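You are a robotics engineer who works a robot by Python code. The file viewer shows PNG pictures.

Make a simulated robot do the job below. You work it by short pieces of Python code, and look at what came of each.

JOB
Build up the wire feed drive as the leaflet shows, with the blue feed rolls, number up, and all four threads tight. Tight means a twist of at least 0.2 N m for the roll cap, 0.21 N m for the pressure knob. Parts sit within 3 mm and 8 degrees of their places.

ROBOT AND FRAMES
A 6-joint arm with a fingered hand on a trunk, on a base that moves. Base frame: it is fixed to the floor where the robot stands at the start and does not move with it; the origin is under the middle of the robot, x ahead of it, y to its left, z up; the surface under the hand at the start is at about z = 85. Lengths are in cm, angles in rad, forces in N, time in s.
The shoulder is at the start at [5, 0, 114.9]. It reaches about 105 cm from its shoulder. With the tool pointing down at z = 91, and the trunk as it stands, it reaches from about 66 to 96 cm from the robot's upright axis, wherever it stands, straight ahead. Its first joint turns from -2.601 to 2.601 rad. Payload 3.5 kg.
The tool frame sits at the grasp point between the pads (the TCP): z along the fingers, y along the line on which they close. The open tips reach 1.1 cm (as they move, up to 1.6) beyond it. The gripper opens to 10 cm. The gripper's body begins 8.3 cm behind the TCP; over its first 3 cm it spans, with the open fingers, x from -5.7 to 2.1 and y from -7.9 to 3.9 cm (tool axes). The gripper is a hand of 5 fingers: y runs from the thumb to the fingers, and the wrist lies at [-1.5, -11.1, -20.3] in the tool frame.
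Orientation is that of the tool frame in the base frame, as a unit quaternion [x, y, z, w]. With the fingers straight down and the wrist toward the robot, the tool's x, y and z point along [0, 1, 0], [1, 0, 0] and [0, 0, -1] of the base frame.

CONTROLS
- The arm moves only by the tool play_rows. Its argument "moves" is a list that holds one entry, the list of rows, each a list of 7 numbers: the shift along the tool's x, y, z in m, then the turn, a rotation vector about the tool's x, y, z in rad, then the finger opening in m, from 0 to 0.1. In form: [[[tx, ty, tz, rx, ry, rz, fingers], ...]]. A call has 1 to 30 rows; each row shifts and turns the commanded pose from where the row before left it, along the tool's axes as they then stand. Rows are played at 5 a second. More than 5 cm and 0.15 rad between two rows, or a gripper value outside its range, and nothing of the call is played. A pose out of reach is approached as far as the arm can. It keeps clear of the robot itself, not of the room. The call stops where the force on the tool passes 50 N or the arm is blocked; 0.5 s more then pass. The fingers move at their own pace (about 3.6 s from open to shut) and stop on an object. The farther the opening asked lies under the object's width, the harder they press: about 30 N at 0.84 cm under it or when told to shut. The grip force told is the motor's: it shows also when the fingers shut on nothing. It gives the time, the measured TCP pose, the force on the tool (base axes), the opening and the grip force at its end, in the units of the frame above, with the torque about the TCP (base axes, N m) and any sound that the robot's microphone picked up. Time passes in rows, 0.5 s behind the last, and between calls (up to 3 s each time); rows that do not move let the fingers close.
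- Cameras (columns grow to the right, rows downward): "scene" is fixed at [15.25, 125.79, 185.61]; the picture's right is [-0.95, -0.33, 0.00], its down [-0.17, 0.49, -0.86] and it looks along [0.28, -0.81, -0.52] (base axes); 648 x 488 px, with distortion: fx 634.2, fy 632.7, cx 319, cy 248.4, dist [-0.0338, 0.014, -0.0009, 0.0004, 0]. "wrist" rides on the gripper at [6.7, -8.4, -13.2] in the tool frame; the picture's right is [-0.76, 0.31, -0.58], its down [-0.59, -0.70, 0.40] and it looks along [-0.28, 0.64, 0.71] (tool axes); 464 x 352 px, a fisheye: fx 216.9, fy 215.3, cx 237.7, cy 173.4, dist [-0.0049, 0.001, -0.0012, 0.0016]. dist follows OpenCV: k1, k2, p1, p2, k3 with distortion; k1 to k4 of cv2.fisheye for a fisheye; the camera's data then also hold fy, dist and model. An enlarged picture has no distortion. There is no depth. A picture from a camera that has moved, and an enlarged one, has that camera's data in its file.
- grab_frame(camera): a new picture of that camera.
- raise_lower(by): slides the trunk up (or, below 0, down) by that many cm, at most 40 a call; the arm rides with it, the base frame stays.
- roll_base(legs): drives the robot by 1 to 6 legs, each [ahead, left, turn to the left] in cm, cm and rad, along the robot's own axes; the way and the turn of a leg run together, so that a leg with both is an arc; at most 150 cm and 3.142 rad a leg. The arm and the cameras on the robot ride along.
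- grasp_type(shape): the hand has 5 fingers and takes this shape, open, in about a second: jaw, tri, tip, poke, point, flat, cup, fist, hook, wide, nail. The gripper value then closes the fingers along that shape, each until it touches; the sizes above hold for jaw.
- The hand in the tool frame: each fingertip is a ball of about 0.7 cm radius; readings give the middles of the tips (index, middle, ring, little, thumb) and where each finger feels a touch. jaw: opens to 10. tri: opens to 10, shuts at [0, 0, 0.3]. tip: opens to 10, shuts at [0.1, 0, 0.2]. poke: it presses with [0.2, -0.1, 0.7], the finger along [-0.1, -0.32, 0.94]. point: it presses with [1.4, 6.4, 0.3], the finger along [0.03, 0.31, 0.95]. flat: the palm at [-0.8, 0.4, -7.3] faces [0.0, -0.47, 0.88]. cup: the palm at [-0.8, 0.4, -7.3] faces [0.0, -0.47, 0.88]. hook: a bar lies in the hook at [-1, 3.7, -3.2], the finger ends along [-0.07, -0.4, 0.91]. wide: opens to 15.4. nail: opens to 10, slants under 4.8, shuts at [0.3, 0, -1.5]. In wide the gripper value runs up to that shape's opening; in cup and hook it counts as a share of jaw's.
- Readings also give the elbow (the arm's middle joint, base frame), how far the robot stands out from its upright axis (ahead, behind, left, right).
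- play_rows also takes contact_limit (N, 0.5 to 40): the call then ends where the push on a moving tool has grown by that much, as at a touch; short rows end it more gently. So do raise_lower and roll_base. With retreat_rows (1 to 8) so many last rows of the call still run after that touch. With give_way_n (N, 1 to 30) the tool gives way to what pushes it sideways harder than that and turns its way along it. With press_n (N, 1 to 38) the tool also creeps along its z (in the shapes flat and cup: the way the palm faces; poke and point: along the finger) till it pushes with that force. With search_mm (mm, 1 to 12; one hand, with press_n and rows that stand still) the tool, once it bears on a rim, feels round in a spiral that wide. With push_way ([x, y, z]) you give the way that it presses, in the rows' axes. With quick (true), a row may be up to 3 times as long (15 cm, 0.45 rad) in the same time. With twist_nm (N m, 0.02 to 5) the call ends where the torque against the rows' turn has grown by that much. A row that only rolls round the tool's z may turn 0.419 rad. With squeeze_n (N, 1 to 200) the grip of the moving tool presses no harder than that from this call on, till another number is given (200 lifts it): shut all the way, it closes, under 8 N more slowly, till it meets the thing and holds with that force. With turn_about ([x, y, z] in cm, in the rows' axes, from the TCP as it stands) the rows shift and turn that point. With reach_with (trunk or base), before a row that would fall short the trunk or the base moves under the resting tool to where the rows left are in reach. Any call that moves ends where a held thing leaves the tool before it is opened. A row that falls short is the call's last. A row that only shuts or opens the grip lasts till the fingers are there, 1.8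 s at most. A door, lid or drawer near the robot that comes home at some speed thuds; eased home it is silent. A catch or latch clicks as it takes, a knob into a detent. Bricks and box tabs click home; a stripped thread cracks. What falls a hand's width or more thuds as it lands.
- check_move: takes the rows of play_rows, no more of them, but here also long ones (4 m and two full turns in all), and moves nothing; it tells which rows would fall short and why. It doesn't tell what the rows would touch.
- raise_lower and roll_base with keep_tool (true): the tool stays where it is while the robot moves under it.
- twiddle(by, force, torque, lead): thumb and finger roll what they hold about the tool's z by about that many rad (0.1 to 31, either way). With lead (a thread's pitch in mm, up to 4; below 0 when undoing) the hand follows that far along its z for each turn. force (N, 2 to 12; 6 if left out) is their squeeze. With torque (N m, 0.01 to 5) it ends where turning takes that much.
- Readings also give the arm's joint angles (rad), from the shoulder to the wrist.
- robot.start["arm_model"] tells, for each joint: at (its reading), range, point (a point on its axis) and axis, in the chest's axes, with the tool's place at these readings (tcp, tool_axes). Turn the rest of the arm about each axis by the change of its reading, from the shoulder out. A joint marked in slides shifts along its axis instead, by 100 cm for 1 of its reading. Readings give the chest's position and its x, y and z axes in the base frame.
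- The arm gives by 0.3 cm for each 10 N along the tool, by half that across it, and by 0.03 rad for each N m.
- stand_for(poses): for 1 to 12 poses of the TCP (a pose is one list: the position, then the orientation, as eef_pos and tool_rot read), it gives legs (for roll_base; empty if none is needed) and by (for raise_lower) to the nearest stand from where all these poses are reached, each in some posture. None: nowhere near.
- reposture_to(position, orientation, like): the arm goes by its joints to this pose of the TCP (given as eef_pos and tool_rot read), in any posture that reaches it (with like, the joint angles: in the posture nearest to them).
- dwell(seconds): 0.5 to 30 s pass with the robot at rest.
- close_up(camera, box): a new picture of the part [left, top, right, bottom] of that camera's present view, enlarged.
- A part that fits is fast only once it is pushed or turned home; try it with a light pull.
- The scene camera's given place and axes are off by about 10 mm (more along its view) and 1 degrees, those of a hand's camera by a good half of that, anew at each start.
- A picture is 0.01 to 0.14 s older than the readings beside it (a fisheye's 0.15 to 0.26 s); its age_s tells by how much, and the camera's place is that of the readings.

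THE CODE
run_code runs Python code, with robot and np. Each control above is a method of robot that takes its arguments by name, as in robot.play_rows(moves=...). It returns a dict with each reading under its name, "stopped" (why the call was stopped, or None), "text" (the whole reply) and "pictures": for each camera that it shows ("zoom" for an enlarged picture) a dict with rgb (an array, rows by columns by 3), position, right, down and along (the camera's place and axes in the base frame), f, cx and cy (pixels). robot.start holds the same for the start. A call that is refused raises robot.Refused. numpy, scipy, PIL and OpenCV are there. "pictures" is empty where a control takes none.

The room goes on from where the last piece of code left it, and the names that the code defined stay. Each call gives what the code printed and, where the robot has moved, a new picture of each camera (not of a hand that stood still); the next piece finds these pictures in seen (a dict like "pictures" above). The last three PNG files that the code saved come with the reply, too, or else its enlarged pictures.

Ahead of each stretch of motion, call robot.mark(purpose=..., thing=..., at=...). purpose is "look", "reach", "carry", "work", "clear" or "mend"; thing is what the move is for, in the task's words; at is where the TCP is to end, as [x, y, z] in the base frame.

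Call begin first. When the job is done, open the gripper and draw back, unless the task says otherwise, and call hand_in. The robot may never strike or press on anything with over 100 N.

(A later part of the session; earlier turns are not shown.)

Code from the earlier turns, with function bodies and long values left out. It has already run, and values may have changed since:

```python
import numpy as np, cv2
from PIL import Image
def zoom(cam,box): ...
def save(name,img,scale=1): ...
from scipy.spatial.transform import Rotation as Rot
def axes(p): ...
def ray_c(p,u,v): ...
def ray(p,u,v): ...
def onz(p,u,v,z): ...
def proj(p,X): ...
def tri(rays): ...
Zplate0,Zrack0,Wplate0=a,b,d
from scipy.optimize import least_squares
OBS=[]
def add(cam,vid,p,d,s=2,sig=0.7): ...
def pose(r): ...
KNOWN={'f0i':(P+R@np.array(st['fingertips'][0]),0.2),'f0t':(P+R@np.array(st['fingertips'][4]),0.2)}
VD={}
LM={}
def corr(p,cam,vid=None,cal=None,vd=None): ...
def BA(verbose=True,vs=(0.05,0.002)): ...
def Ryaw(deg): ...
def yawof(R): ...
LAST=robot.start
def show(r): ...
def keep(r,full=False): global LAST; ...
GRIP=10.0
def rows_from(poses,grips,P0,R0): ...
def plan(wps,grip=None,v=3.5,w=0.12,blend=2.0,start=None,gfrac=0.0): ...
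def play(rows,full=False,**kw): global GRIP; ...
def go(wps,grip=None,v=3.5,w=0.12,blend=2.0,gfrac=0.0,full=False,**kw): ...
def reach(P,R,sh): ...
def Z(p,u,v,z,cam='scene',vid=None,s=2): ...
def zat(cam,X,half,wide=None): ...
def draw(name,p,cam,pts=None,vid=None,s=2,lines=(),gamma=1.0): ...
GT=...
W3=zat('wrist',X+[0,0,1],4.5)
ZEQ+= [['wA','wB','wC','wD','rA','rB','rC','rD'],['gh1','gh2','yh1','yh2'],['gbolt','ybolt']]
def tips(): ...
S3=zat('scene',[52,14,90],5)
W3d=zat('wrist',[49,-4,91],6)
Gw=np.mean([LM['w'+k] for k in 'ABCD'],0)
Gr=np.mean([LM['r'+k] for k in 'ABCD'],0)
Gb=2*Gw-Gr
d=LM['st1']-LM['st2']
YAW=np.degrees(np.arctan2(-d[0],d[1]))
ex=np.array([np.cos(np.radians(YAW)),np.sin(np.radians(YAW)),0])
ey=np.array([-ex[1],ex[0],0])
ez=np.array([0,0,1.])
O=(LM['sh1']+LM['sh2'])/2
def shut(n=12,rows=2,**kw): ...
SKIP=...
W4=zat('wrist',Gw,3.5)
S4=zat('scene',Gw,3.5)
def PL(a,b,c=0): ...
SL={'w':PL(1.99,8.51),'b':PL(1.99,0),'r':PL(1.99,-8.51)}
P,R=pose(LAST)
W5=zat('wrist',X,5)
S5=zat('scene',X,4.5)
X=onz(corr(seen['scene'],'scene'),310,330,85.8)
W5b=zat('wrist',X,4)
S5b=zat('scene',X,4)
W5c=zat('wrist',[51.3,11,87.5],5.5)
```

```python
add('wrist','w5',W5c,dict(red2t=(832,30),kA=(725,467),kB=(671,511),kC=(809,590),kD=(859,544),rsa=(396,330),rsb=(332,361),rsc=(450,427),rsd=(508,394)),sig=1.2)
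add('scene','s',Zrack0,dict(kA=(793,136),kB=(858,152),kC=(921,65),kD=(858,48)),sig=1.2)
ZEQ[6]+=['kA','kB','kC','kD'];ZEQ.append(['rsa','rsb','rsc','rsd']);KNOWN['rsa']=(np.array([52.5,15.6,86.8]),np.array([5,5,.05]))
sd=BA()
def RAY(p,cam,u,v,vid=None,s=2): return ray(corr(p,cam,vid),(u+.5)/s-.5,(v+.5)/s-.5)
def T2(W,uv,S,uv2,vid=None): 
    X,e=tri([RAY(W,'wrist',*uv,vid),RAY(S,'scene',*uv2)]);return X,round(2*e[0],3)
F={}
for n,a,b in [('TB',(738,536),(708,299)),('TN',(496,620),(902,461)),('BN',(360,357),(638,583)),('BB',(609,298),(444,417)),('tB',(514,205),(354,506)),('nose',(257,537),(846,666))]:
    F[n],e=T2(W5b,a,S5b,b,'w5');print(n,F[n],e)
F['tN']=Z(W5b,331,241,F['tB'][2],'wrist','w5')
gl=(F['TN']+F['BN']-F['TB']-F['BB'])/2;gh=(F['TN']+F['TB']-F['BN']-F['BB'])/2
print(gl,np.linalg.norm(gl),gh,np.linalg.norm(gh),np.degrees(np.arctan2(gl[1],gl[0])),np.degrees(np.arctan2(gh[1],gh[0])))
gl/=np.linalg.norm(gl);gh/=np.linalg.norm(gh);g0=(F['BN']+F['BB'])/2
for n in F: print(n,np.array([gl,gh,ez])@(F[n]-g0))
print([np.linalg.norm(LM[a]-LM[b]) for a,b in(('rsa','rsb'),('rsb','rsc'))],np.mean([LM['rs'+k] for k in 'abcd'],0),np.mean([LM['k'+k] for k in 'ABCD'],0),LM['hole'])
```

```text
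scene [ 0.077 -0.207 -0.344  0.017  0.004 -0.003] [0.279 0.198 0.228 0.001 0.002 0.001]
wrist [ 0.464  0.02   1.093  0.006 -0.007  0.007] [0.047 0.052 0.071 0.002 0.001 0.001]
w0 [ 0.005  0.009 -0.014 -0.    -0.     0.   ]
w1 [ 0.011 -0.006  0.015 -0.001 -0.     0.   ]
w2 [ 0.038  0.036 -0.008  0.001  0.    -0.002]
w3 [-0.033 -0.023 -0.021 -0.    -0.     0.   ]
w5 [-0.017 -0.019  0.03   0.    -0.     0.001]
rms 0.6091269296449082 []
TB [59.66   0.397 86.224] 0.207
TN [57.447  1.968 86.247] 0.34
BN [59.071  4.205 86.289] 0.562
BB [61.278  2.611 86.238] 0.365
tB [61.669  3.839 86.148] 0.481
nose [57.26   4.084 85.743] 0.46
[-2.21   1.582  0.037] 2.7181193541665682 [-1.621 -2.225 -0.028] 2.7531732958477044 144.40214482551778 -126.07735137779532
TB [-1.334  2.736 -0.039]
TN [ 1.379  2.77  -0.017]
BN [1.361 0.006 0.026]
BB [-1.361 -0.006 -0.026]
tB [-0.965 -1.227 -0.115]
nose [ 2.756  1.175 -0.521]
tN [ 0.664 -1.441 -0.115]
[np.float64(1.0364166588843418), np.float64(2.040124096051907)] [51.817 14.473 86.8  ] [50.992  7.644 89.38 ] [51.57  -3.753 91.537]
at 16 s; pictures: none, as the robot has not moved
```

```python
# keep a filtered estimate of the commanded pose: the readings are noisy by about 1 mm
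EST=list(pose(LAST));EST[0]=EST[0]+VD['w5'][:3];EST[1]=Ryaw(-7.0)
def apply_rows(P,R,rows):
    for r in rows:
        P=P+R@np.array(r[:3])*100;R=R@Rot.from_rotvec(r[3:6]).as_matrix()
    return P,R
def play(rows,full=False,k=None,**kw):
    global GRIP
    for i in range(0,len(rows),30):
        rr=rows[i:i+30]
        r=robot.play_rows(moves=[rr],**kw);GRIP=rr[-1][6]*100
        P,R=apply_rows(EST[0],EST[1],rr);Pm,Rm=pose(r)
        kk=k if k is not None else (0.3 if np.linalg.norm(P-EST[0])>2 else 0.1)
        if r['stopped'] or 'press_n' in kw or 'give_way_n' in kw or 'turn_about' in kw or np.linalg.norm(Pm-P)>0.6: kk=1
        EST[0]=P+kk*(Pm-P);EST[1]=R@Rot.from_rotvec(kk*Rot.from_matrix(R.T@Rm).as_rotvec()).as_matrix()
        keep(r,False);print('   meas-cmd',Pm-P)
        if full or r['stopped'] or 'heard' in r['text']: extra(r)
        if r['stopped']: break
    return r
def extra(r): print('  ',[l for l in r['text'].split('\n') if l.split(':')[0] not in SKIP])
def sync(r=None):
    if r is not None: keep(r);extra(r)
    EST[0],EST[1]=pose(LAST)
def go(wps,grip=None,v=3.5,w=0.12,blend=2.0,gfrac=0.0,full=False,**kw):
    rows,_=plan(wps,grip,v,w,blend,start=tuple(EST),gfrac=gfrac);return play(rows,full,**kw)
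def rel(d,**kw): return go([(EST[0]+np.array(d,float),None)],**kw)
Gb=np.mean([LM['k'+k] for k in 'ABCD'],0)
robot.mark(purpose='reach',thing='black wire guide',at=list(Gb+[0,0,-0.9]))
go([(Gb+[0,-3,5],Ryaw(-7)),(Gb+[0,0,2.5],None),(Gb+[0.08,0,-0.9],None)],v=2,grip=2.6,blend=1)
W6=zat('wrist',Gb,3.5);S6=zat('scene',Gb,3.5);W6b=zat('wrist',[59.3,2.6,85.8],4)
draw('a.png',W6,'wrist',LM);draw('b.png',S6,'scene',{**LM,**tips()});draw('c.png',W6b,'wrist',F)
```

```text
t 18.2 P [51.07  7.58 88.61] yaw -7.0 z [-0.003  0.    -1.   ] F [-0.4, 0.2, -0.3] T [-0.03, 0.0, 0.02] w 2.55 gf 0.0 stop None
   meas-cmd [-0.002 -0.064  0.13 ]
at 18 s; pictures: scene, wrist, a.png, b.png, c.png
```

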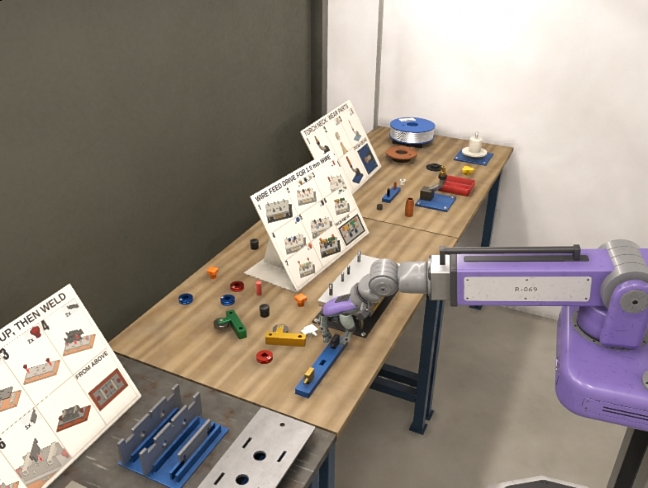

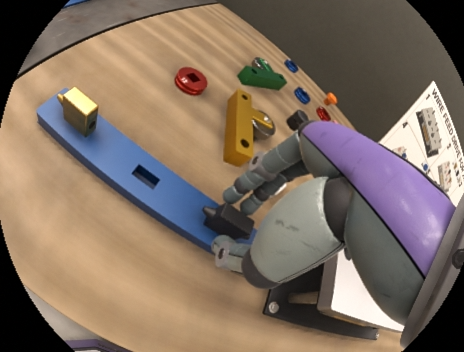

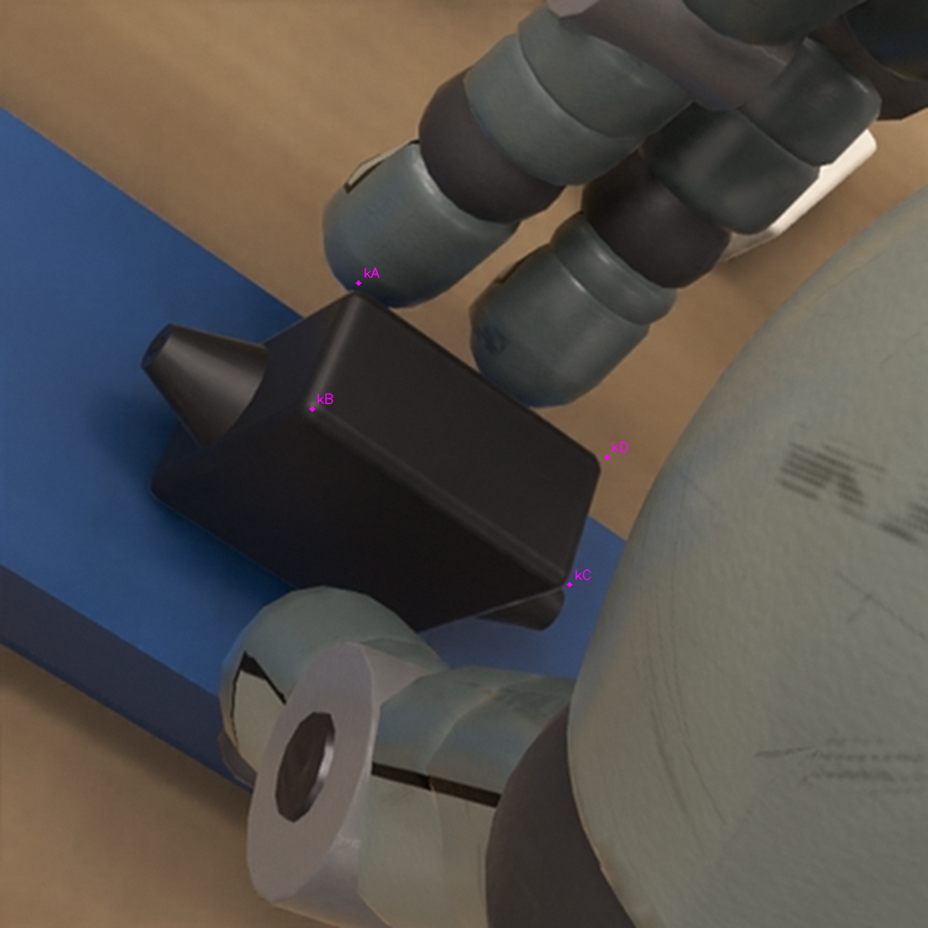

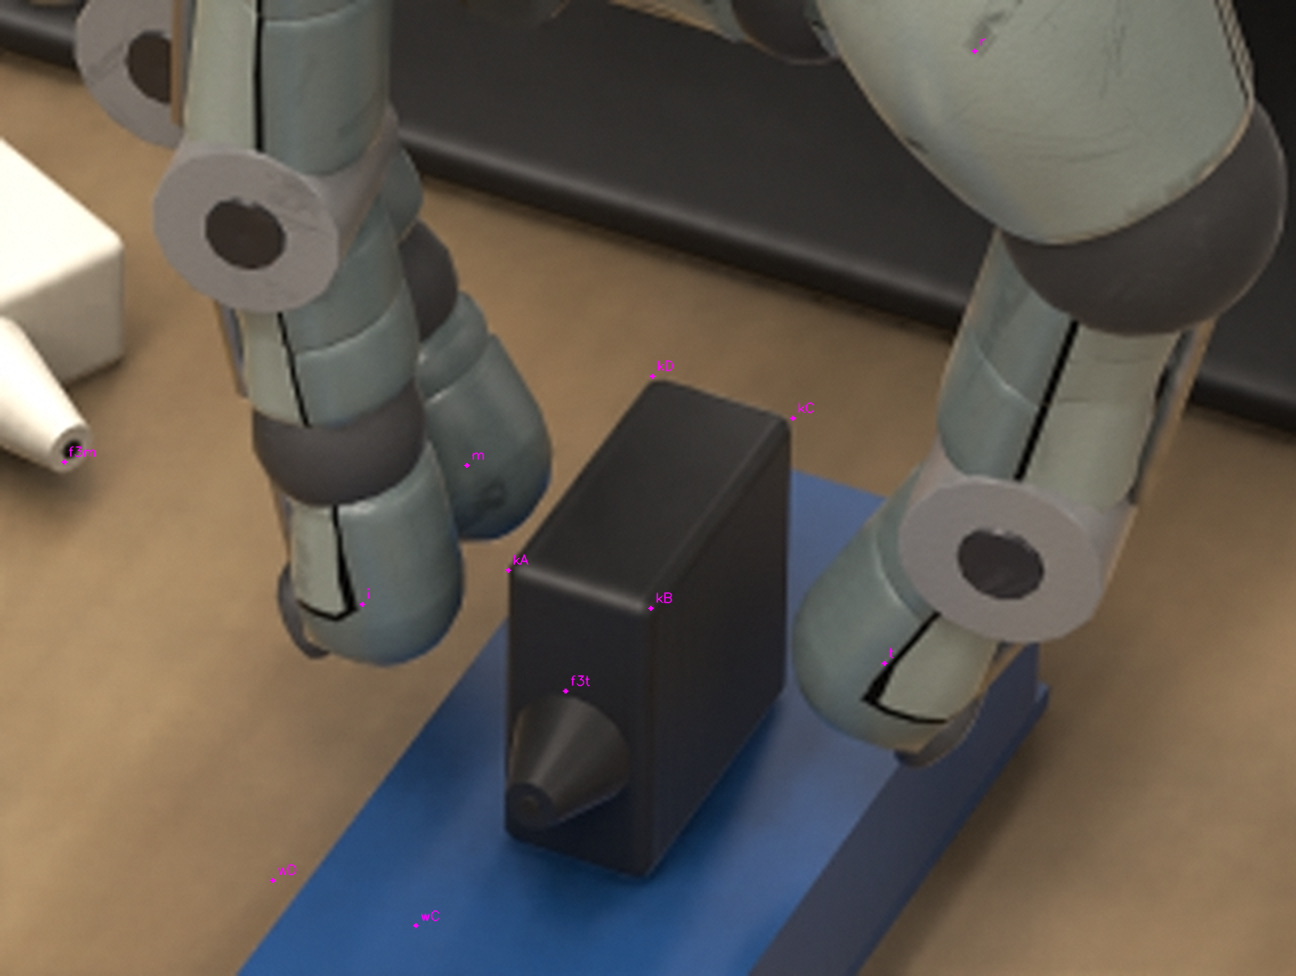

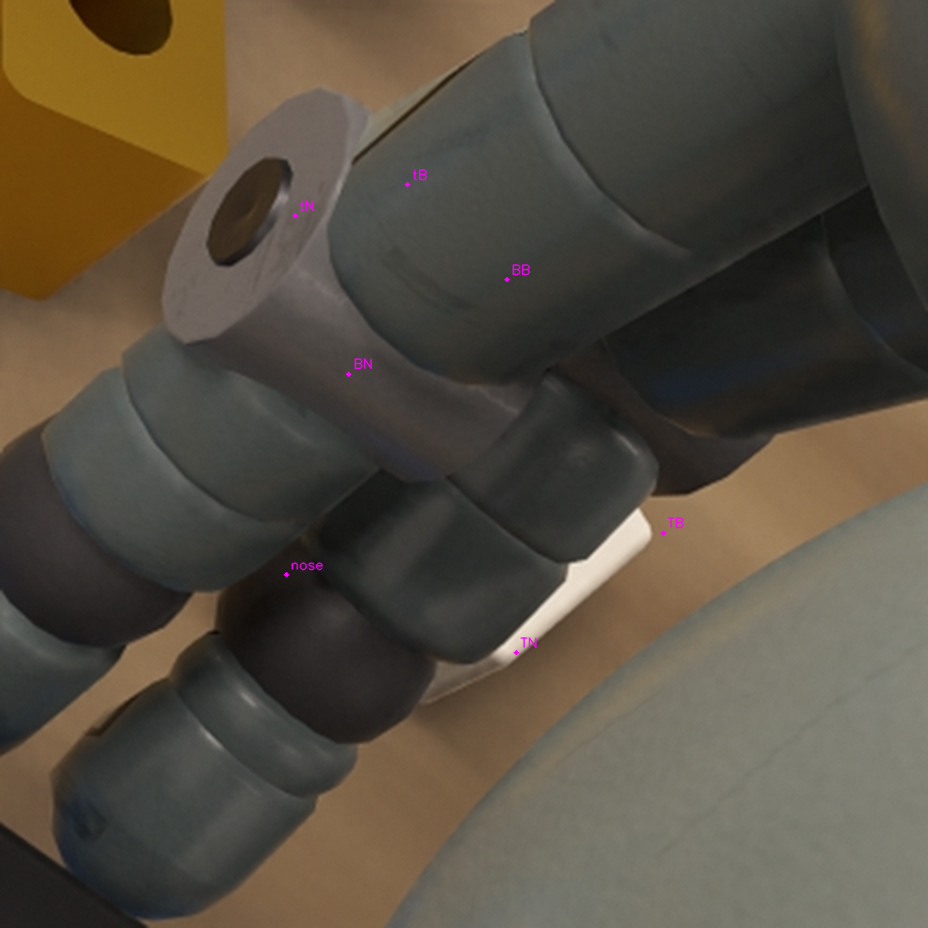

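```python
print(LAST['fingertips'])
def shut(n=12,rows=1,**kw): return play([[0,0,0,0,0,0,0.0]]*rows,full=True,squeeze_n=n,**kw)
shut(6)
S7=zat('scene',Gb,3.5)
robot.mark(purpose='carry',thing='black wire guide',at=list(SL['b']+[0,0,1.7]))
rel([0,0,0.8],v=0.5,full=True)
W8=zat('wrist',Gb+[0,0,.8],3.5);S8=zat('scene',Gb,3.5)
KK={k:LM['k'+k]+[0,0,.8] for k in 'ABCD'}
draw('a.png',S7,'scene',{k:LM['k'+k] for k in 'ABCD'},gamma=.7);draw('b.png',S8,'scene',KK,gamma=.7);draw('c.png',W8,'wrist',KK,gamma=.7)
```

```text
[[0.92, 2.02, 0.46], [-0.95, 1.98, 0.37], [-2.26, -1.77, -4.09], [-3.25, -1.59, -4.91], [0.0, -2.1, 0.27]]
t 20.0 P [51.07  7.6  88.63] yaw -7.0 z [-0.003  0.    -1.   ] F [1.0, -0.8, -0.5] T [0.02, 0.02, 0.02] w 1.09 gf 6.2 stop None
   meas-cmd [-0.001 -0.025  0.111]
   ['mean force: [0.31, -0.2, 0.17]', 'fingertips: [[0.85, 1.22, 0.33], [-0.8, 0.98, 0.46], [-2.21, -1.86, -4.82], [-3.14, -1.83, -5.7], [-0.01, -1.36, 0.25]]', 'touch: [[0.84, 0.66, 0.35], [-0.84, 0.51, 0.37], -, -, [-0.05, -0.68, 0.35]]', 'joint angles: [-0.15, 1.454, 0.0, 0.024, -0.218, -0.838, 0.367]', "joints allow a turn about the tool's z of: [2.094, -2.618]"]
t 21.1 P [51.06  7.68 89.49] yaw -7.0 z [-0.003  0.    -1.   ] F [0.2, -0.1, -1.4] T [-0.02, 0.0, -0.01] w 1.03 gf 6.0 stop None
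   meas-cmd [-0.011  0.058  0.16 ]
   ['fingertips: [[0.94, 1.19, 0.32], [-0.83, 0.96, 0.49], [-2.26, -1.93, -5.46], [-3.17, -1.73, -6.29], [-0.01, -1.36, 0.25]]', 'touch: [[0.85, 0.61, 0.26], [-0.79, 0.54, 0.53], -, -, [0.0, -0.75, 0.19]]', 'joint angles: [-0.15, 1.47, 0.0, 0.024, -0.216, -0.853, 0.363]', "joints allow a turn about the tool's z of: [2.094, -2.618]"]
at 21 s; pictures: scene, wrist, a.png, b.png, c.png
```

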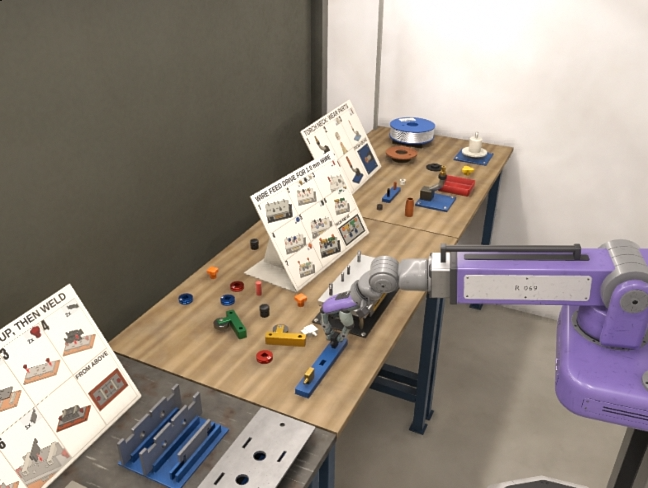

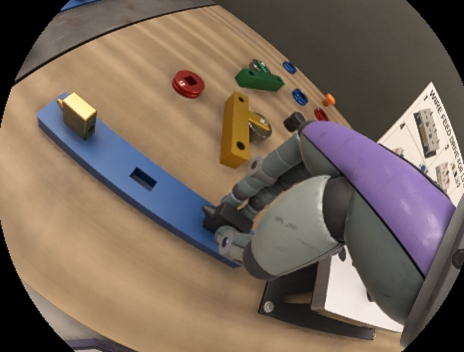

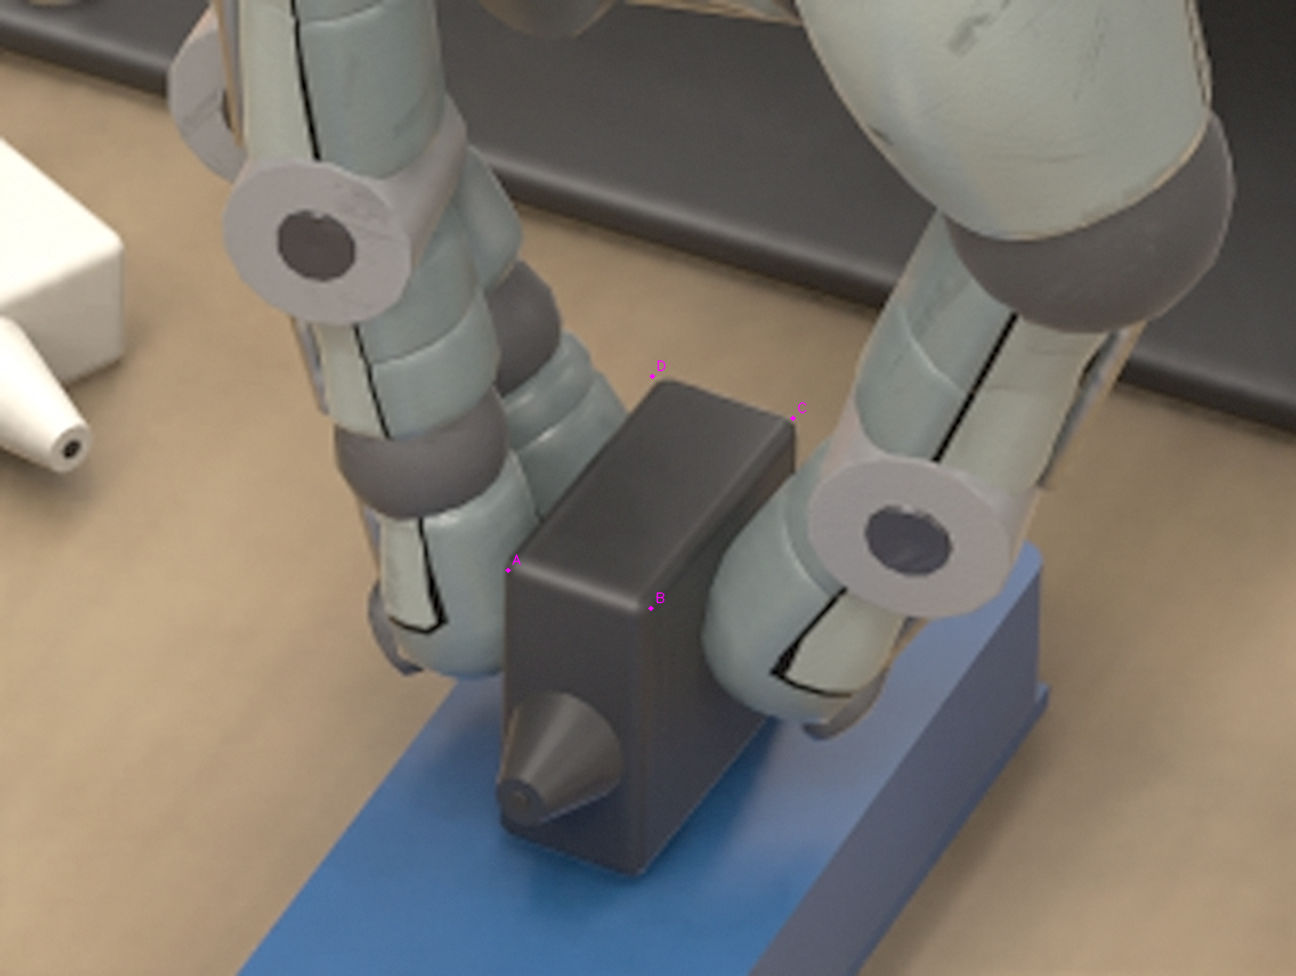

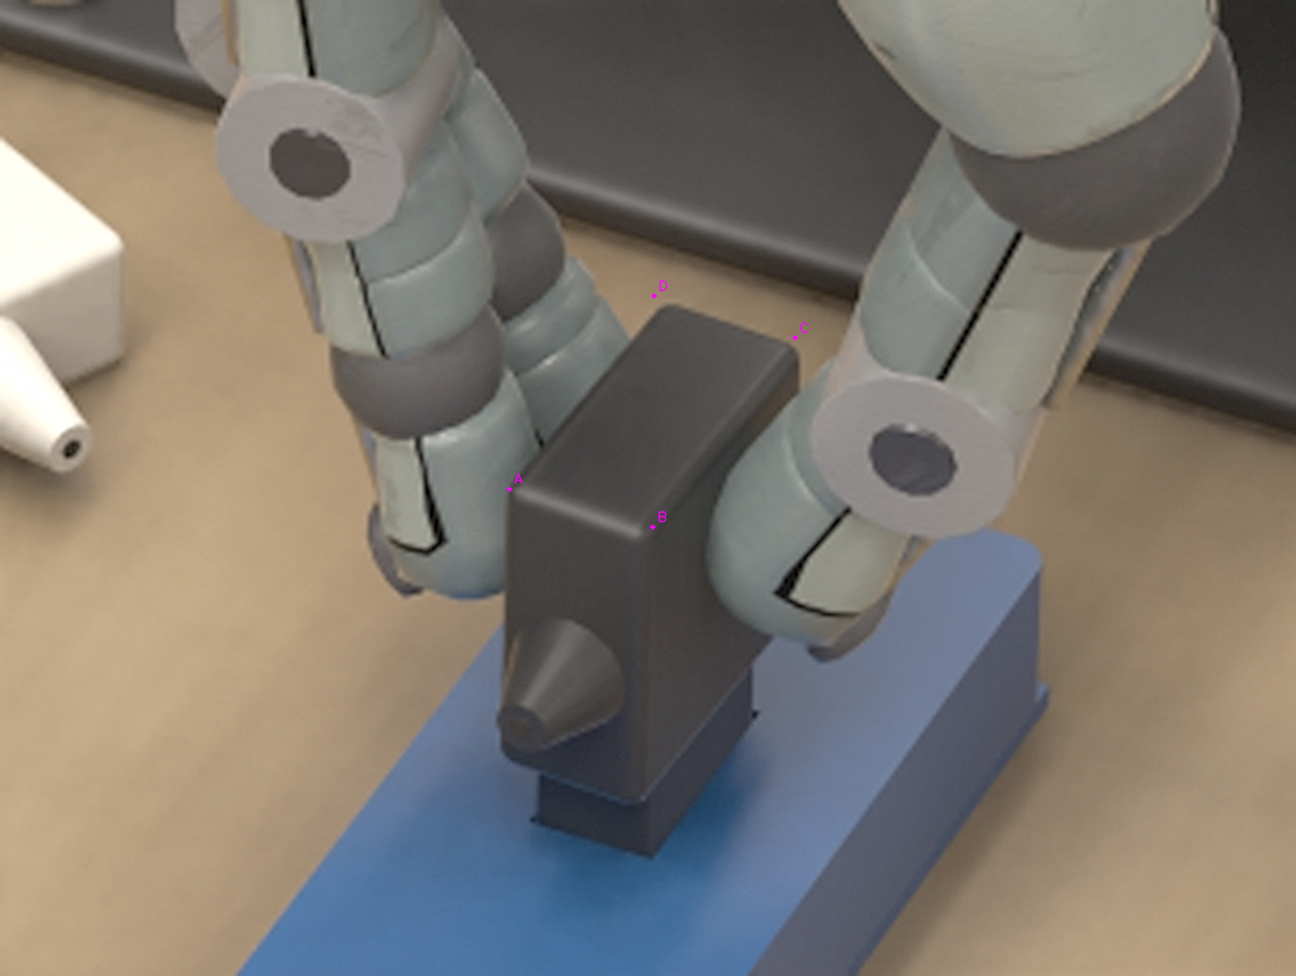

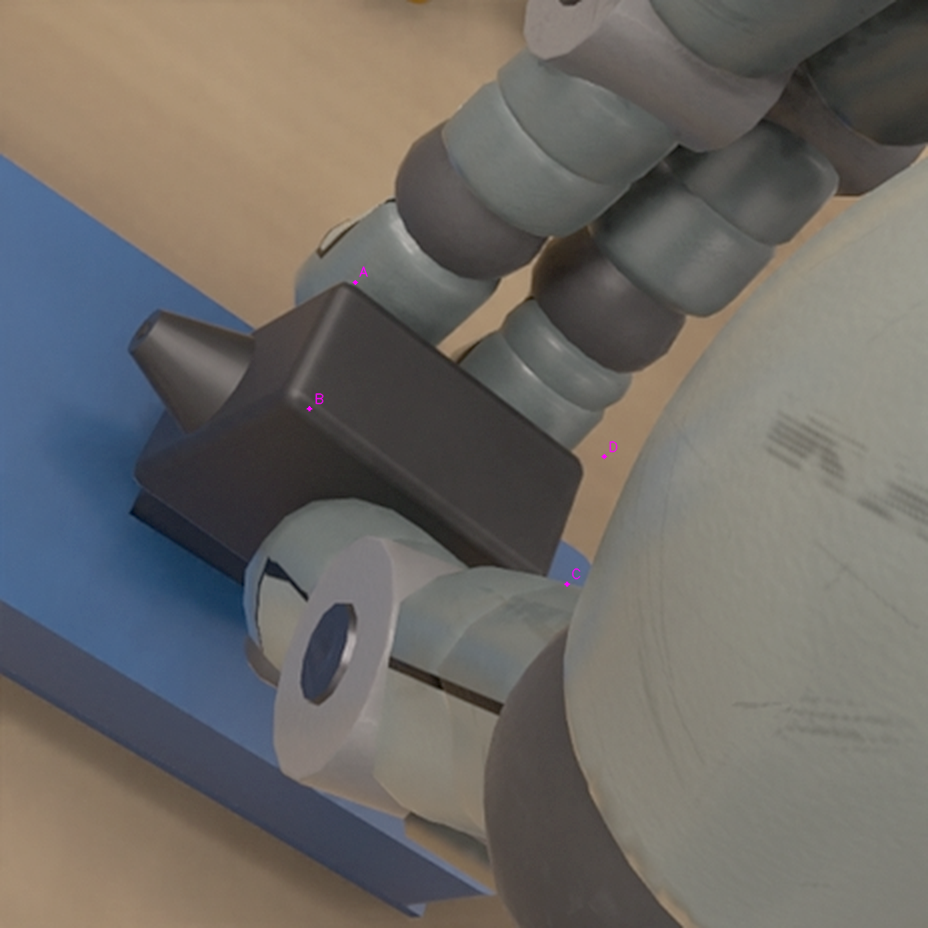

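```python
rel([0,0,1.2],v=0.6,full=True)
W9=zat('wrist',Gb+[0,0,1.5],3.5);S9=zat('scene',Gb+[0,0,.5],3.5)
KK={k:LM['k'+k]+[0,0,2] for k in 'ABCD'}
draw('b.png',S9,'scene',KK,gamma=.7);draw('c.png',W9,'wrist',KK,gamma=.7)
```

```text
t 22.2 P [50.96  7.73 90.65] yaw -7.0 z [-0.003  0.    -1.   ] F [-0.4, 0.6, -0.1] T [0.0, -0.01, -0.01] w 1.04 gf 6.0 stop None
   meas-cmd [-0.11   0.102  0.104]
   ['fingertips: [[0.94, 1.19, 0.32], [-0.83, 0.96, 0.49], [-2.26, -1.93, -5.46], [-3.17, -1.73, -6.29], [0.06, -1.25, 0.3]]', 'touch: [[0.93, 0.71, 0.32], [-0.77, 0.46, 0.44], -, -, [-0.01, -0.64, 0.28]]', 'joint angles: [-0.148, 1.492, 0.0, 0.023, -0.211, -0.876, 0.356]', "joints allow a turn about the tool's z of: [2.094, -2.618]"]
at 22 s; pictures: scene, wrist, b.png, c.png
```

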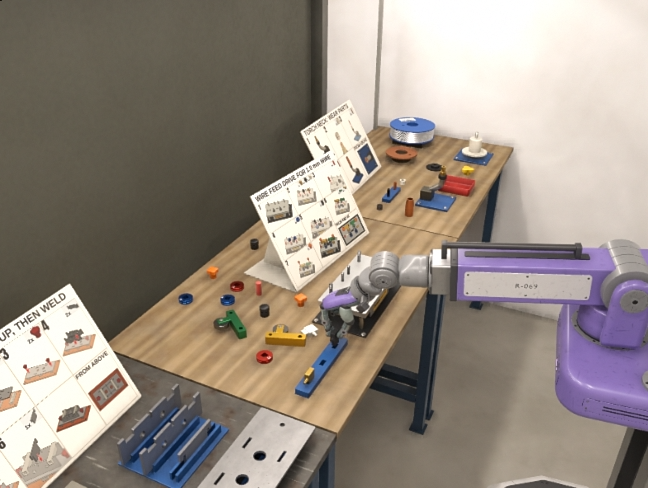

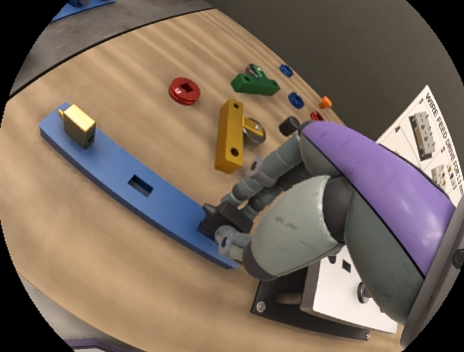

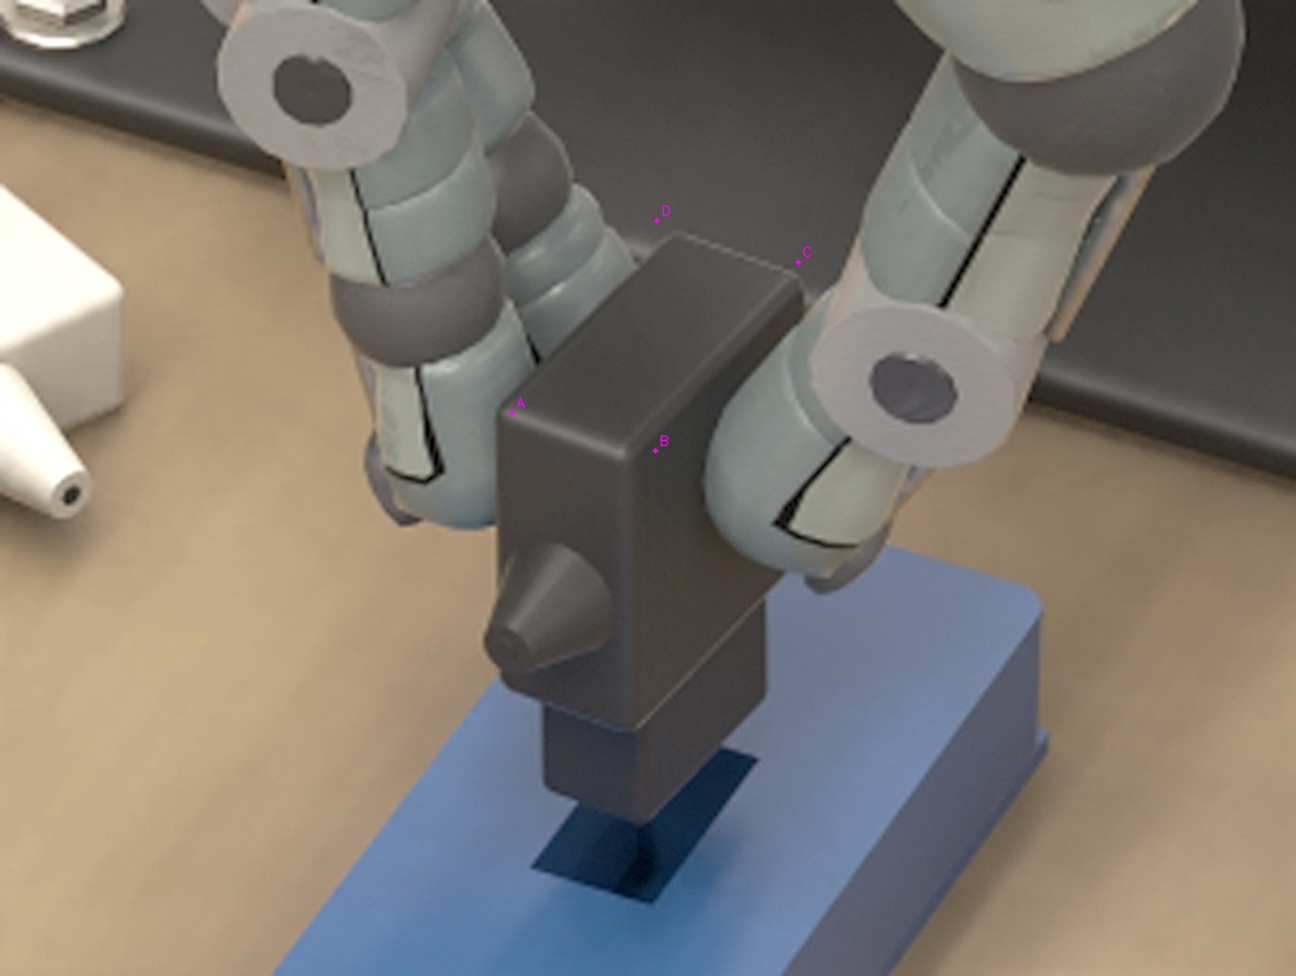

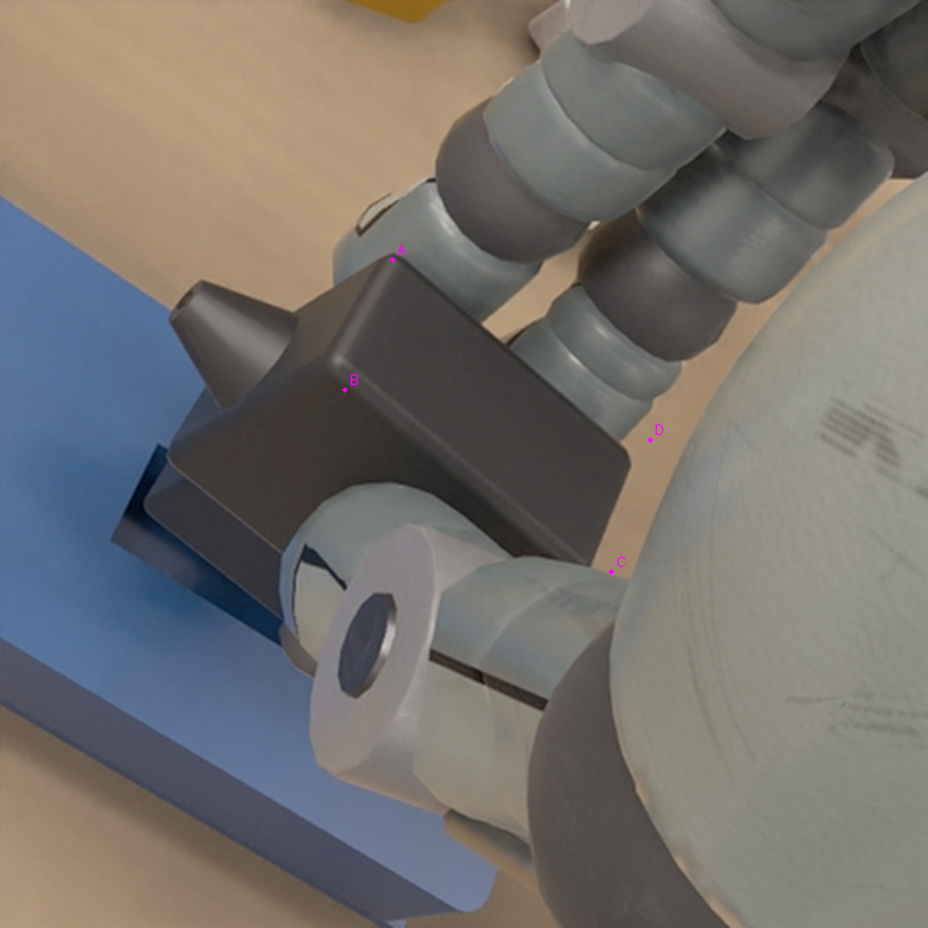

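```python
from scipy.spatial import ConvexHull
from scipy.ndimage import map_coordinates, gaussian_filter
def sph(n=120):
    i=np.arange(n)+.5;z=1-2*i/n;a=np.pi*(1+5**.5)*i;r=np.sqrt(1-z*z)
    return np.vstack([np.stack([r*np.cos(a),r*np.sin(a),z],1),np.eye(3),-np.eye(3)])
SP=sph(200)
def rbox(c,size,r=0.1):
    h=np.array(size)/2-r
    return np.vstack([np.array(c)+h*np.array([a,b,d])+r*SP[(SP*np.array([a,b,d])>=-1e-9).all(1)] for a in(-1,1) for b in(-1,1) for d in(-1,1)])
def circ(c,r,ax=2,n=48):
    a=np.linspace(0,2*np.pi,n,endpoint=False);X=np.zeros((n,3));X[:,(ax+1)%3]=r*np.cos(a);X[:,(ax+2)%3]=r*np.sin(a);return X+np.array(c)
def guide_model(kind,L=2.8,H=2.6,T=1.2,tl=1.98,tt=0.98,th=1.4):
    m=[rbox([0,0,H/2],[T,L,H],.12),rbox([0,0,-th/2+.2],[tt,tl,th+.4],.08)]
    if kind=='b': m+=[np.vstack([circ([0,s*L/2,1.1],.52,1),circ([0,s*(L/2+.9),1.1],.2,1)]) for s in(1,-1)]
    else:
        s=1 if kind=='r' else -1;m+=[np.vstack([circ([0,s*L/2,1.1],.52,1),circ([0,s*(L/2+1.4),1.1],.2,1)])]
    return m
def sil(model,P,R,q,step=5,occ=()):
    H=[];out=[]
    for m in model:
        uv=proj(q,m@R.T+P);H.append((uv,ConvexHull(uv)))
    OH=[ConvexHull(proj(q,o)) if np.shape(o)[1]==3 else ConvexHull(np.array(o)/2) for o in occ]
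    for k,(m,(uv,h)) in enumerate(zip(model,H)):
        v=h.vertices;a=uv[v];b=np.roll(a,-1,0);l=np.linalg.norm(b-a,axis=1);cl=np.concatenate([[0],np.cumsum(l)])
        for s_ in np.arange(step/2,cl[-1],step):
            i=np.searchsorted(cl,s_)-1;t=(s_-cl[i])/l[i];X=m[v[i]]*(1-t)+m[v[(i+1)%len(v)]]*t
            p=a[i]*(1-t)+b[i]*t;d=(b[i]-a[i])/l[i];n=np.array([d[1],-d[0]])
            flat=getattr(model,'flat',())
            if k not in flat and any(j!=k and j not in flat and (hh.equations@np.append(p,1)).max()<1.5 for j,(_,hh) in enumerate(H)): continue
            if any((hh.equations@np.append(p,1)).max()<2 for hh in OH): continue
            out.append((X,n))
    return np.array([o[0] for o in out]),np.array([o[1] for o in out])
class Mdl(list): flat=()
def edges(img,uv,n,rng):
    t=np.arange(-rng-1,rng+1.01,.25);pts=uv[:,None,:]+n[:,None,:]*t[None,:,None]
    I=np.stack([map_coordinates(img[...,c],[pts[...,1],pts[...,0]],order=1,mode='nearest') for c in range(3)],-1)
    g=np.linalg.norm(I[:,8:]-I[:,:-8],axis=2);tt=t[4:-4]
    gw=g*np.exp(-.5*(tt/(rng*.8))**2);j=gw.argmax(1)
    for _ in range(6):
        jl=np.clip(j-1,0,len(tt)-1);jr=np.clip(j+1,0,len(tt)-1);ar=np.arange(len(j))
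        j=np.where(g[ar,jl]>g[ar,j],jl,np.where(g[ar,jr]>g[ar,j],jr,j))
    s=g[np.arange(len(j)),j];Hh,Ww=img.shape[:2]
    ok=(s>6)&(j>0)&(j<len(tt)-1)&(uv[:,0]>3)&(uv[:,1]>3)&(uv[:,0]<Ww-4)&(uv[:,1]<Hh-4)
    return uv+n*tt[j][:,None],ok
def prep(p): return gaussian_filter(255*(p['rgb']/255.)**.7,(.8,.8,0))
def fit(model,P,R,views,dof=(0,1,2,3,4,5),rngs=(10,7,5,3,2.5,2.5),par=None,prior=(1,1,1,.2,.2,.2),quiet=False):
    """views: (corrected picture, occluders). model may be a function of par"""
    P=np.array(P,float);ims=[prep(v[0]) for v in views];dof=list(dof);P00,R00=P.copy(),R.copy()
    par=None if par is None else np.array(par,float)
    for rng in rngs:
        M=model if par is None else model(*par);D=[]
        for (q,occ),im in zip(views,ims):
            X,n=sil(M,P,R,q,occ=occ);e,ok=edges(im,proj(q,X@R.T+P),n,rng);D.append((q,X[ok],n[ok],e[ok]))
        def up(x):
            d=np.zeros(6);d[dof]=x;return P+d[:3],Rot.from_rotvec(d[3:]).as_matrix()@R
        def res(x):
            P2,R2=up(x)
            return np.concatenate([((proj(q,X@R2.T+P2)-e)*n).sum(1) for q,X,n,e in D if len(X)]+[np.concatenate([P2-P00,Rot.from_matrix(R2@R00.T).as_rotvec()])/np.array(prior)])
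        s=least_squares(res,np.zeros(len(dof)),loss='cauchy',f_scale=max(.6,rng/5));P,R=up(s.x)
    r=s.fun[:-6]
    if not quiet: print('fit n',len(r),'inl',(abs(r)<1).mean().round(2),'med',np.median(abs(r)).round(2),'bias',np.median(r).round(2))
    return P,R
def overlay(name,items,s=2,gamma=.7):
    ims=[]
    for q,mods in items:
        im=np.array(Image.fromarray(q['rgb']).resize((q['rgb'].shape[1]*s,q['rgb'].shape[0]*s),Image.LANCZOS));im=(255*(im/255.)**gamma).astype(np.uint8)
        for M,P,R,occ in mods:
            X,n=sil(M,P,R,q,occ=occ)
            if len(X):
                for u,v in (proj(q,X@R.T+P)+.5)*s-.5:
                    if abs(u)<4000 and abs(v)<4000: cv2.circle(im,(int(round(u*16)),int(round(v*16))),20,(0,255,255),-1,cv2.LINE_AA,4)
        ims.append(im)
    h=max(i.shape[0] for i in ims);Image.fromarray(np.hstack([np.pad(i,((0,h-i.shape[0]),(0,0),(0,0))) for i in ims])).save(name)
def Rz(d): return Rot.from_euler('z',d,degrees=True).as_matrix()
def thumb_occ():
    P,R=pose(LAST);t=np.array(LAST['fingertips'][4])
    f=lambda L:np.vstack([np.array(c)+r*SP for c,r in L])@R.T+P
    return [f([(t,.85),(t+[0.1,-1.0,-1.2],1.1)]),f([(t+[0,-1.0,-1.2],1.0),(t+[0,-2.3,-3.8],1.0)]),f([(t+[0,-2.3,-4],1.3),([0,-3,-7.5],1.6)])]
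def ang(R): return np.round(Rot.from_matrix(Rz(-YAW)@R).as_rotvec(degrees=True),1)
# dimensions from the white guide in the rack
V=[(corr(W3,'wrist','w3'),[[(440,560),(540,480),(900,480),(900,900),(440,900)]]),(corr(S3,'scene'),[])]
for L_,H_ in((2.8,2.6),(2.7,2.6),(2.8,2.8)):
    M=guide_model('w',L=L_,H=H_);M=[M[0]];Pg,Rg=fit(M,Gw-[0,0,2.6],Rz(YAW),V);print(L_,H_,Pg,ang(Rg))
Mb=guide_model('b');V=[(corr(W9,'wrist'),thumb_occ()),(corr(S9,'scene'),thumb_occ()[:2])]
Pg,Rg=fit(Mb,Gb+[0,0.05,-0.6],Rz(YAW-7),V);print(Pg,ang(Rg))
overlay('a.png',[(V[0][0],[(Mb,Pg,Rg,V[0][1])])]);overlay('b.png',[(V[1][0],[(Mb,Pg,Rg,V[1][1])])])
```

```text
fit n 158 inl 0.72 med 0.31 bias -0.06
2.8 2.6 [51.741 14.668 86.754] [1.2 4.7 0.4]
fit n 140 inl 0.77 med 0.54 bias -0.22
2.7 2.6 [51.689 14.576 86.857] [-1.5  4.7 -0.9]
fit n 180 inl 0.79 med 0.49 bias -0.0
2.8 2.8 [51.787 14.639 86.694] [-0.8  1.5 -0.9]
fit n 152 inl 0.75 med 0.42 bias 0.04
[50.906  7.79  88.856] [ 0.3  1.4 -5.6]
at 22 s; pictures: a.png, b.png
```

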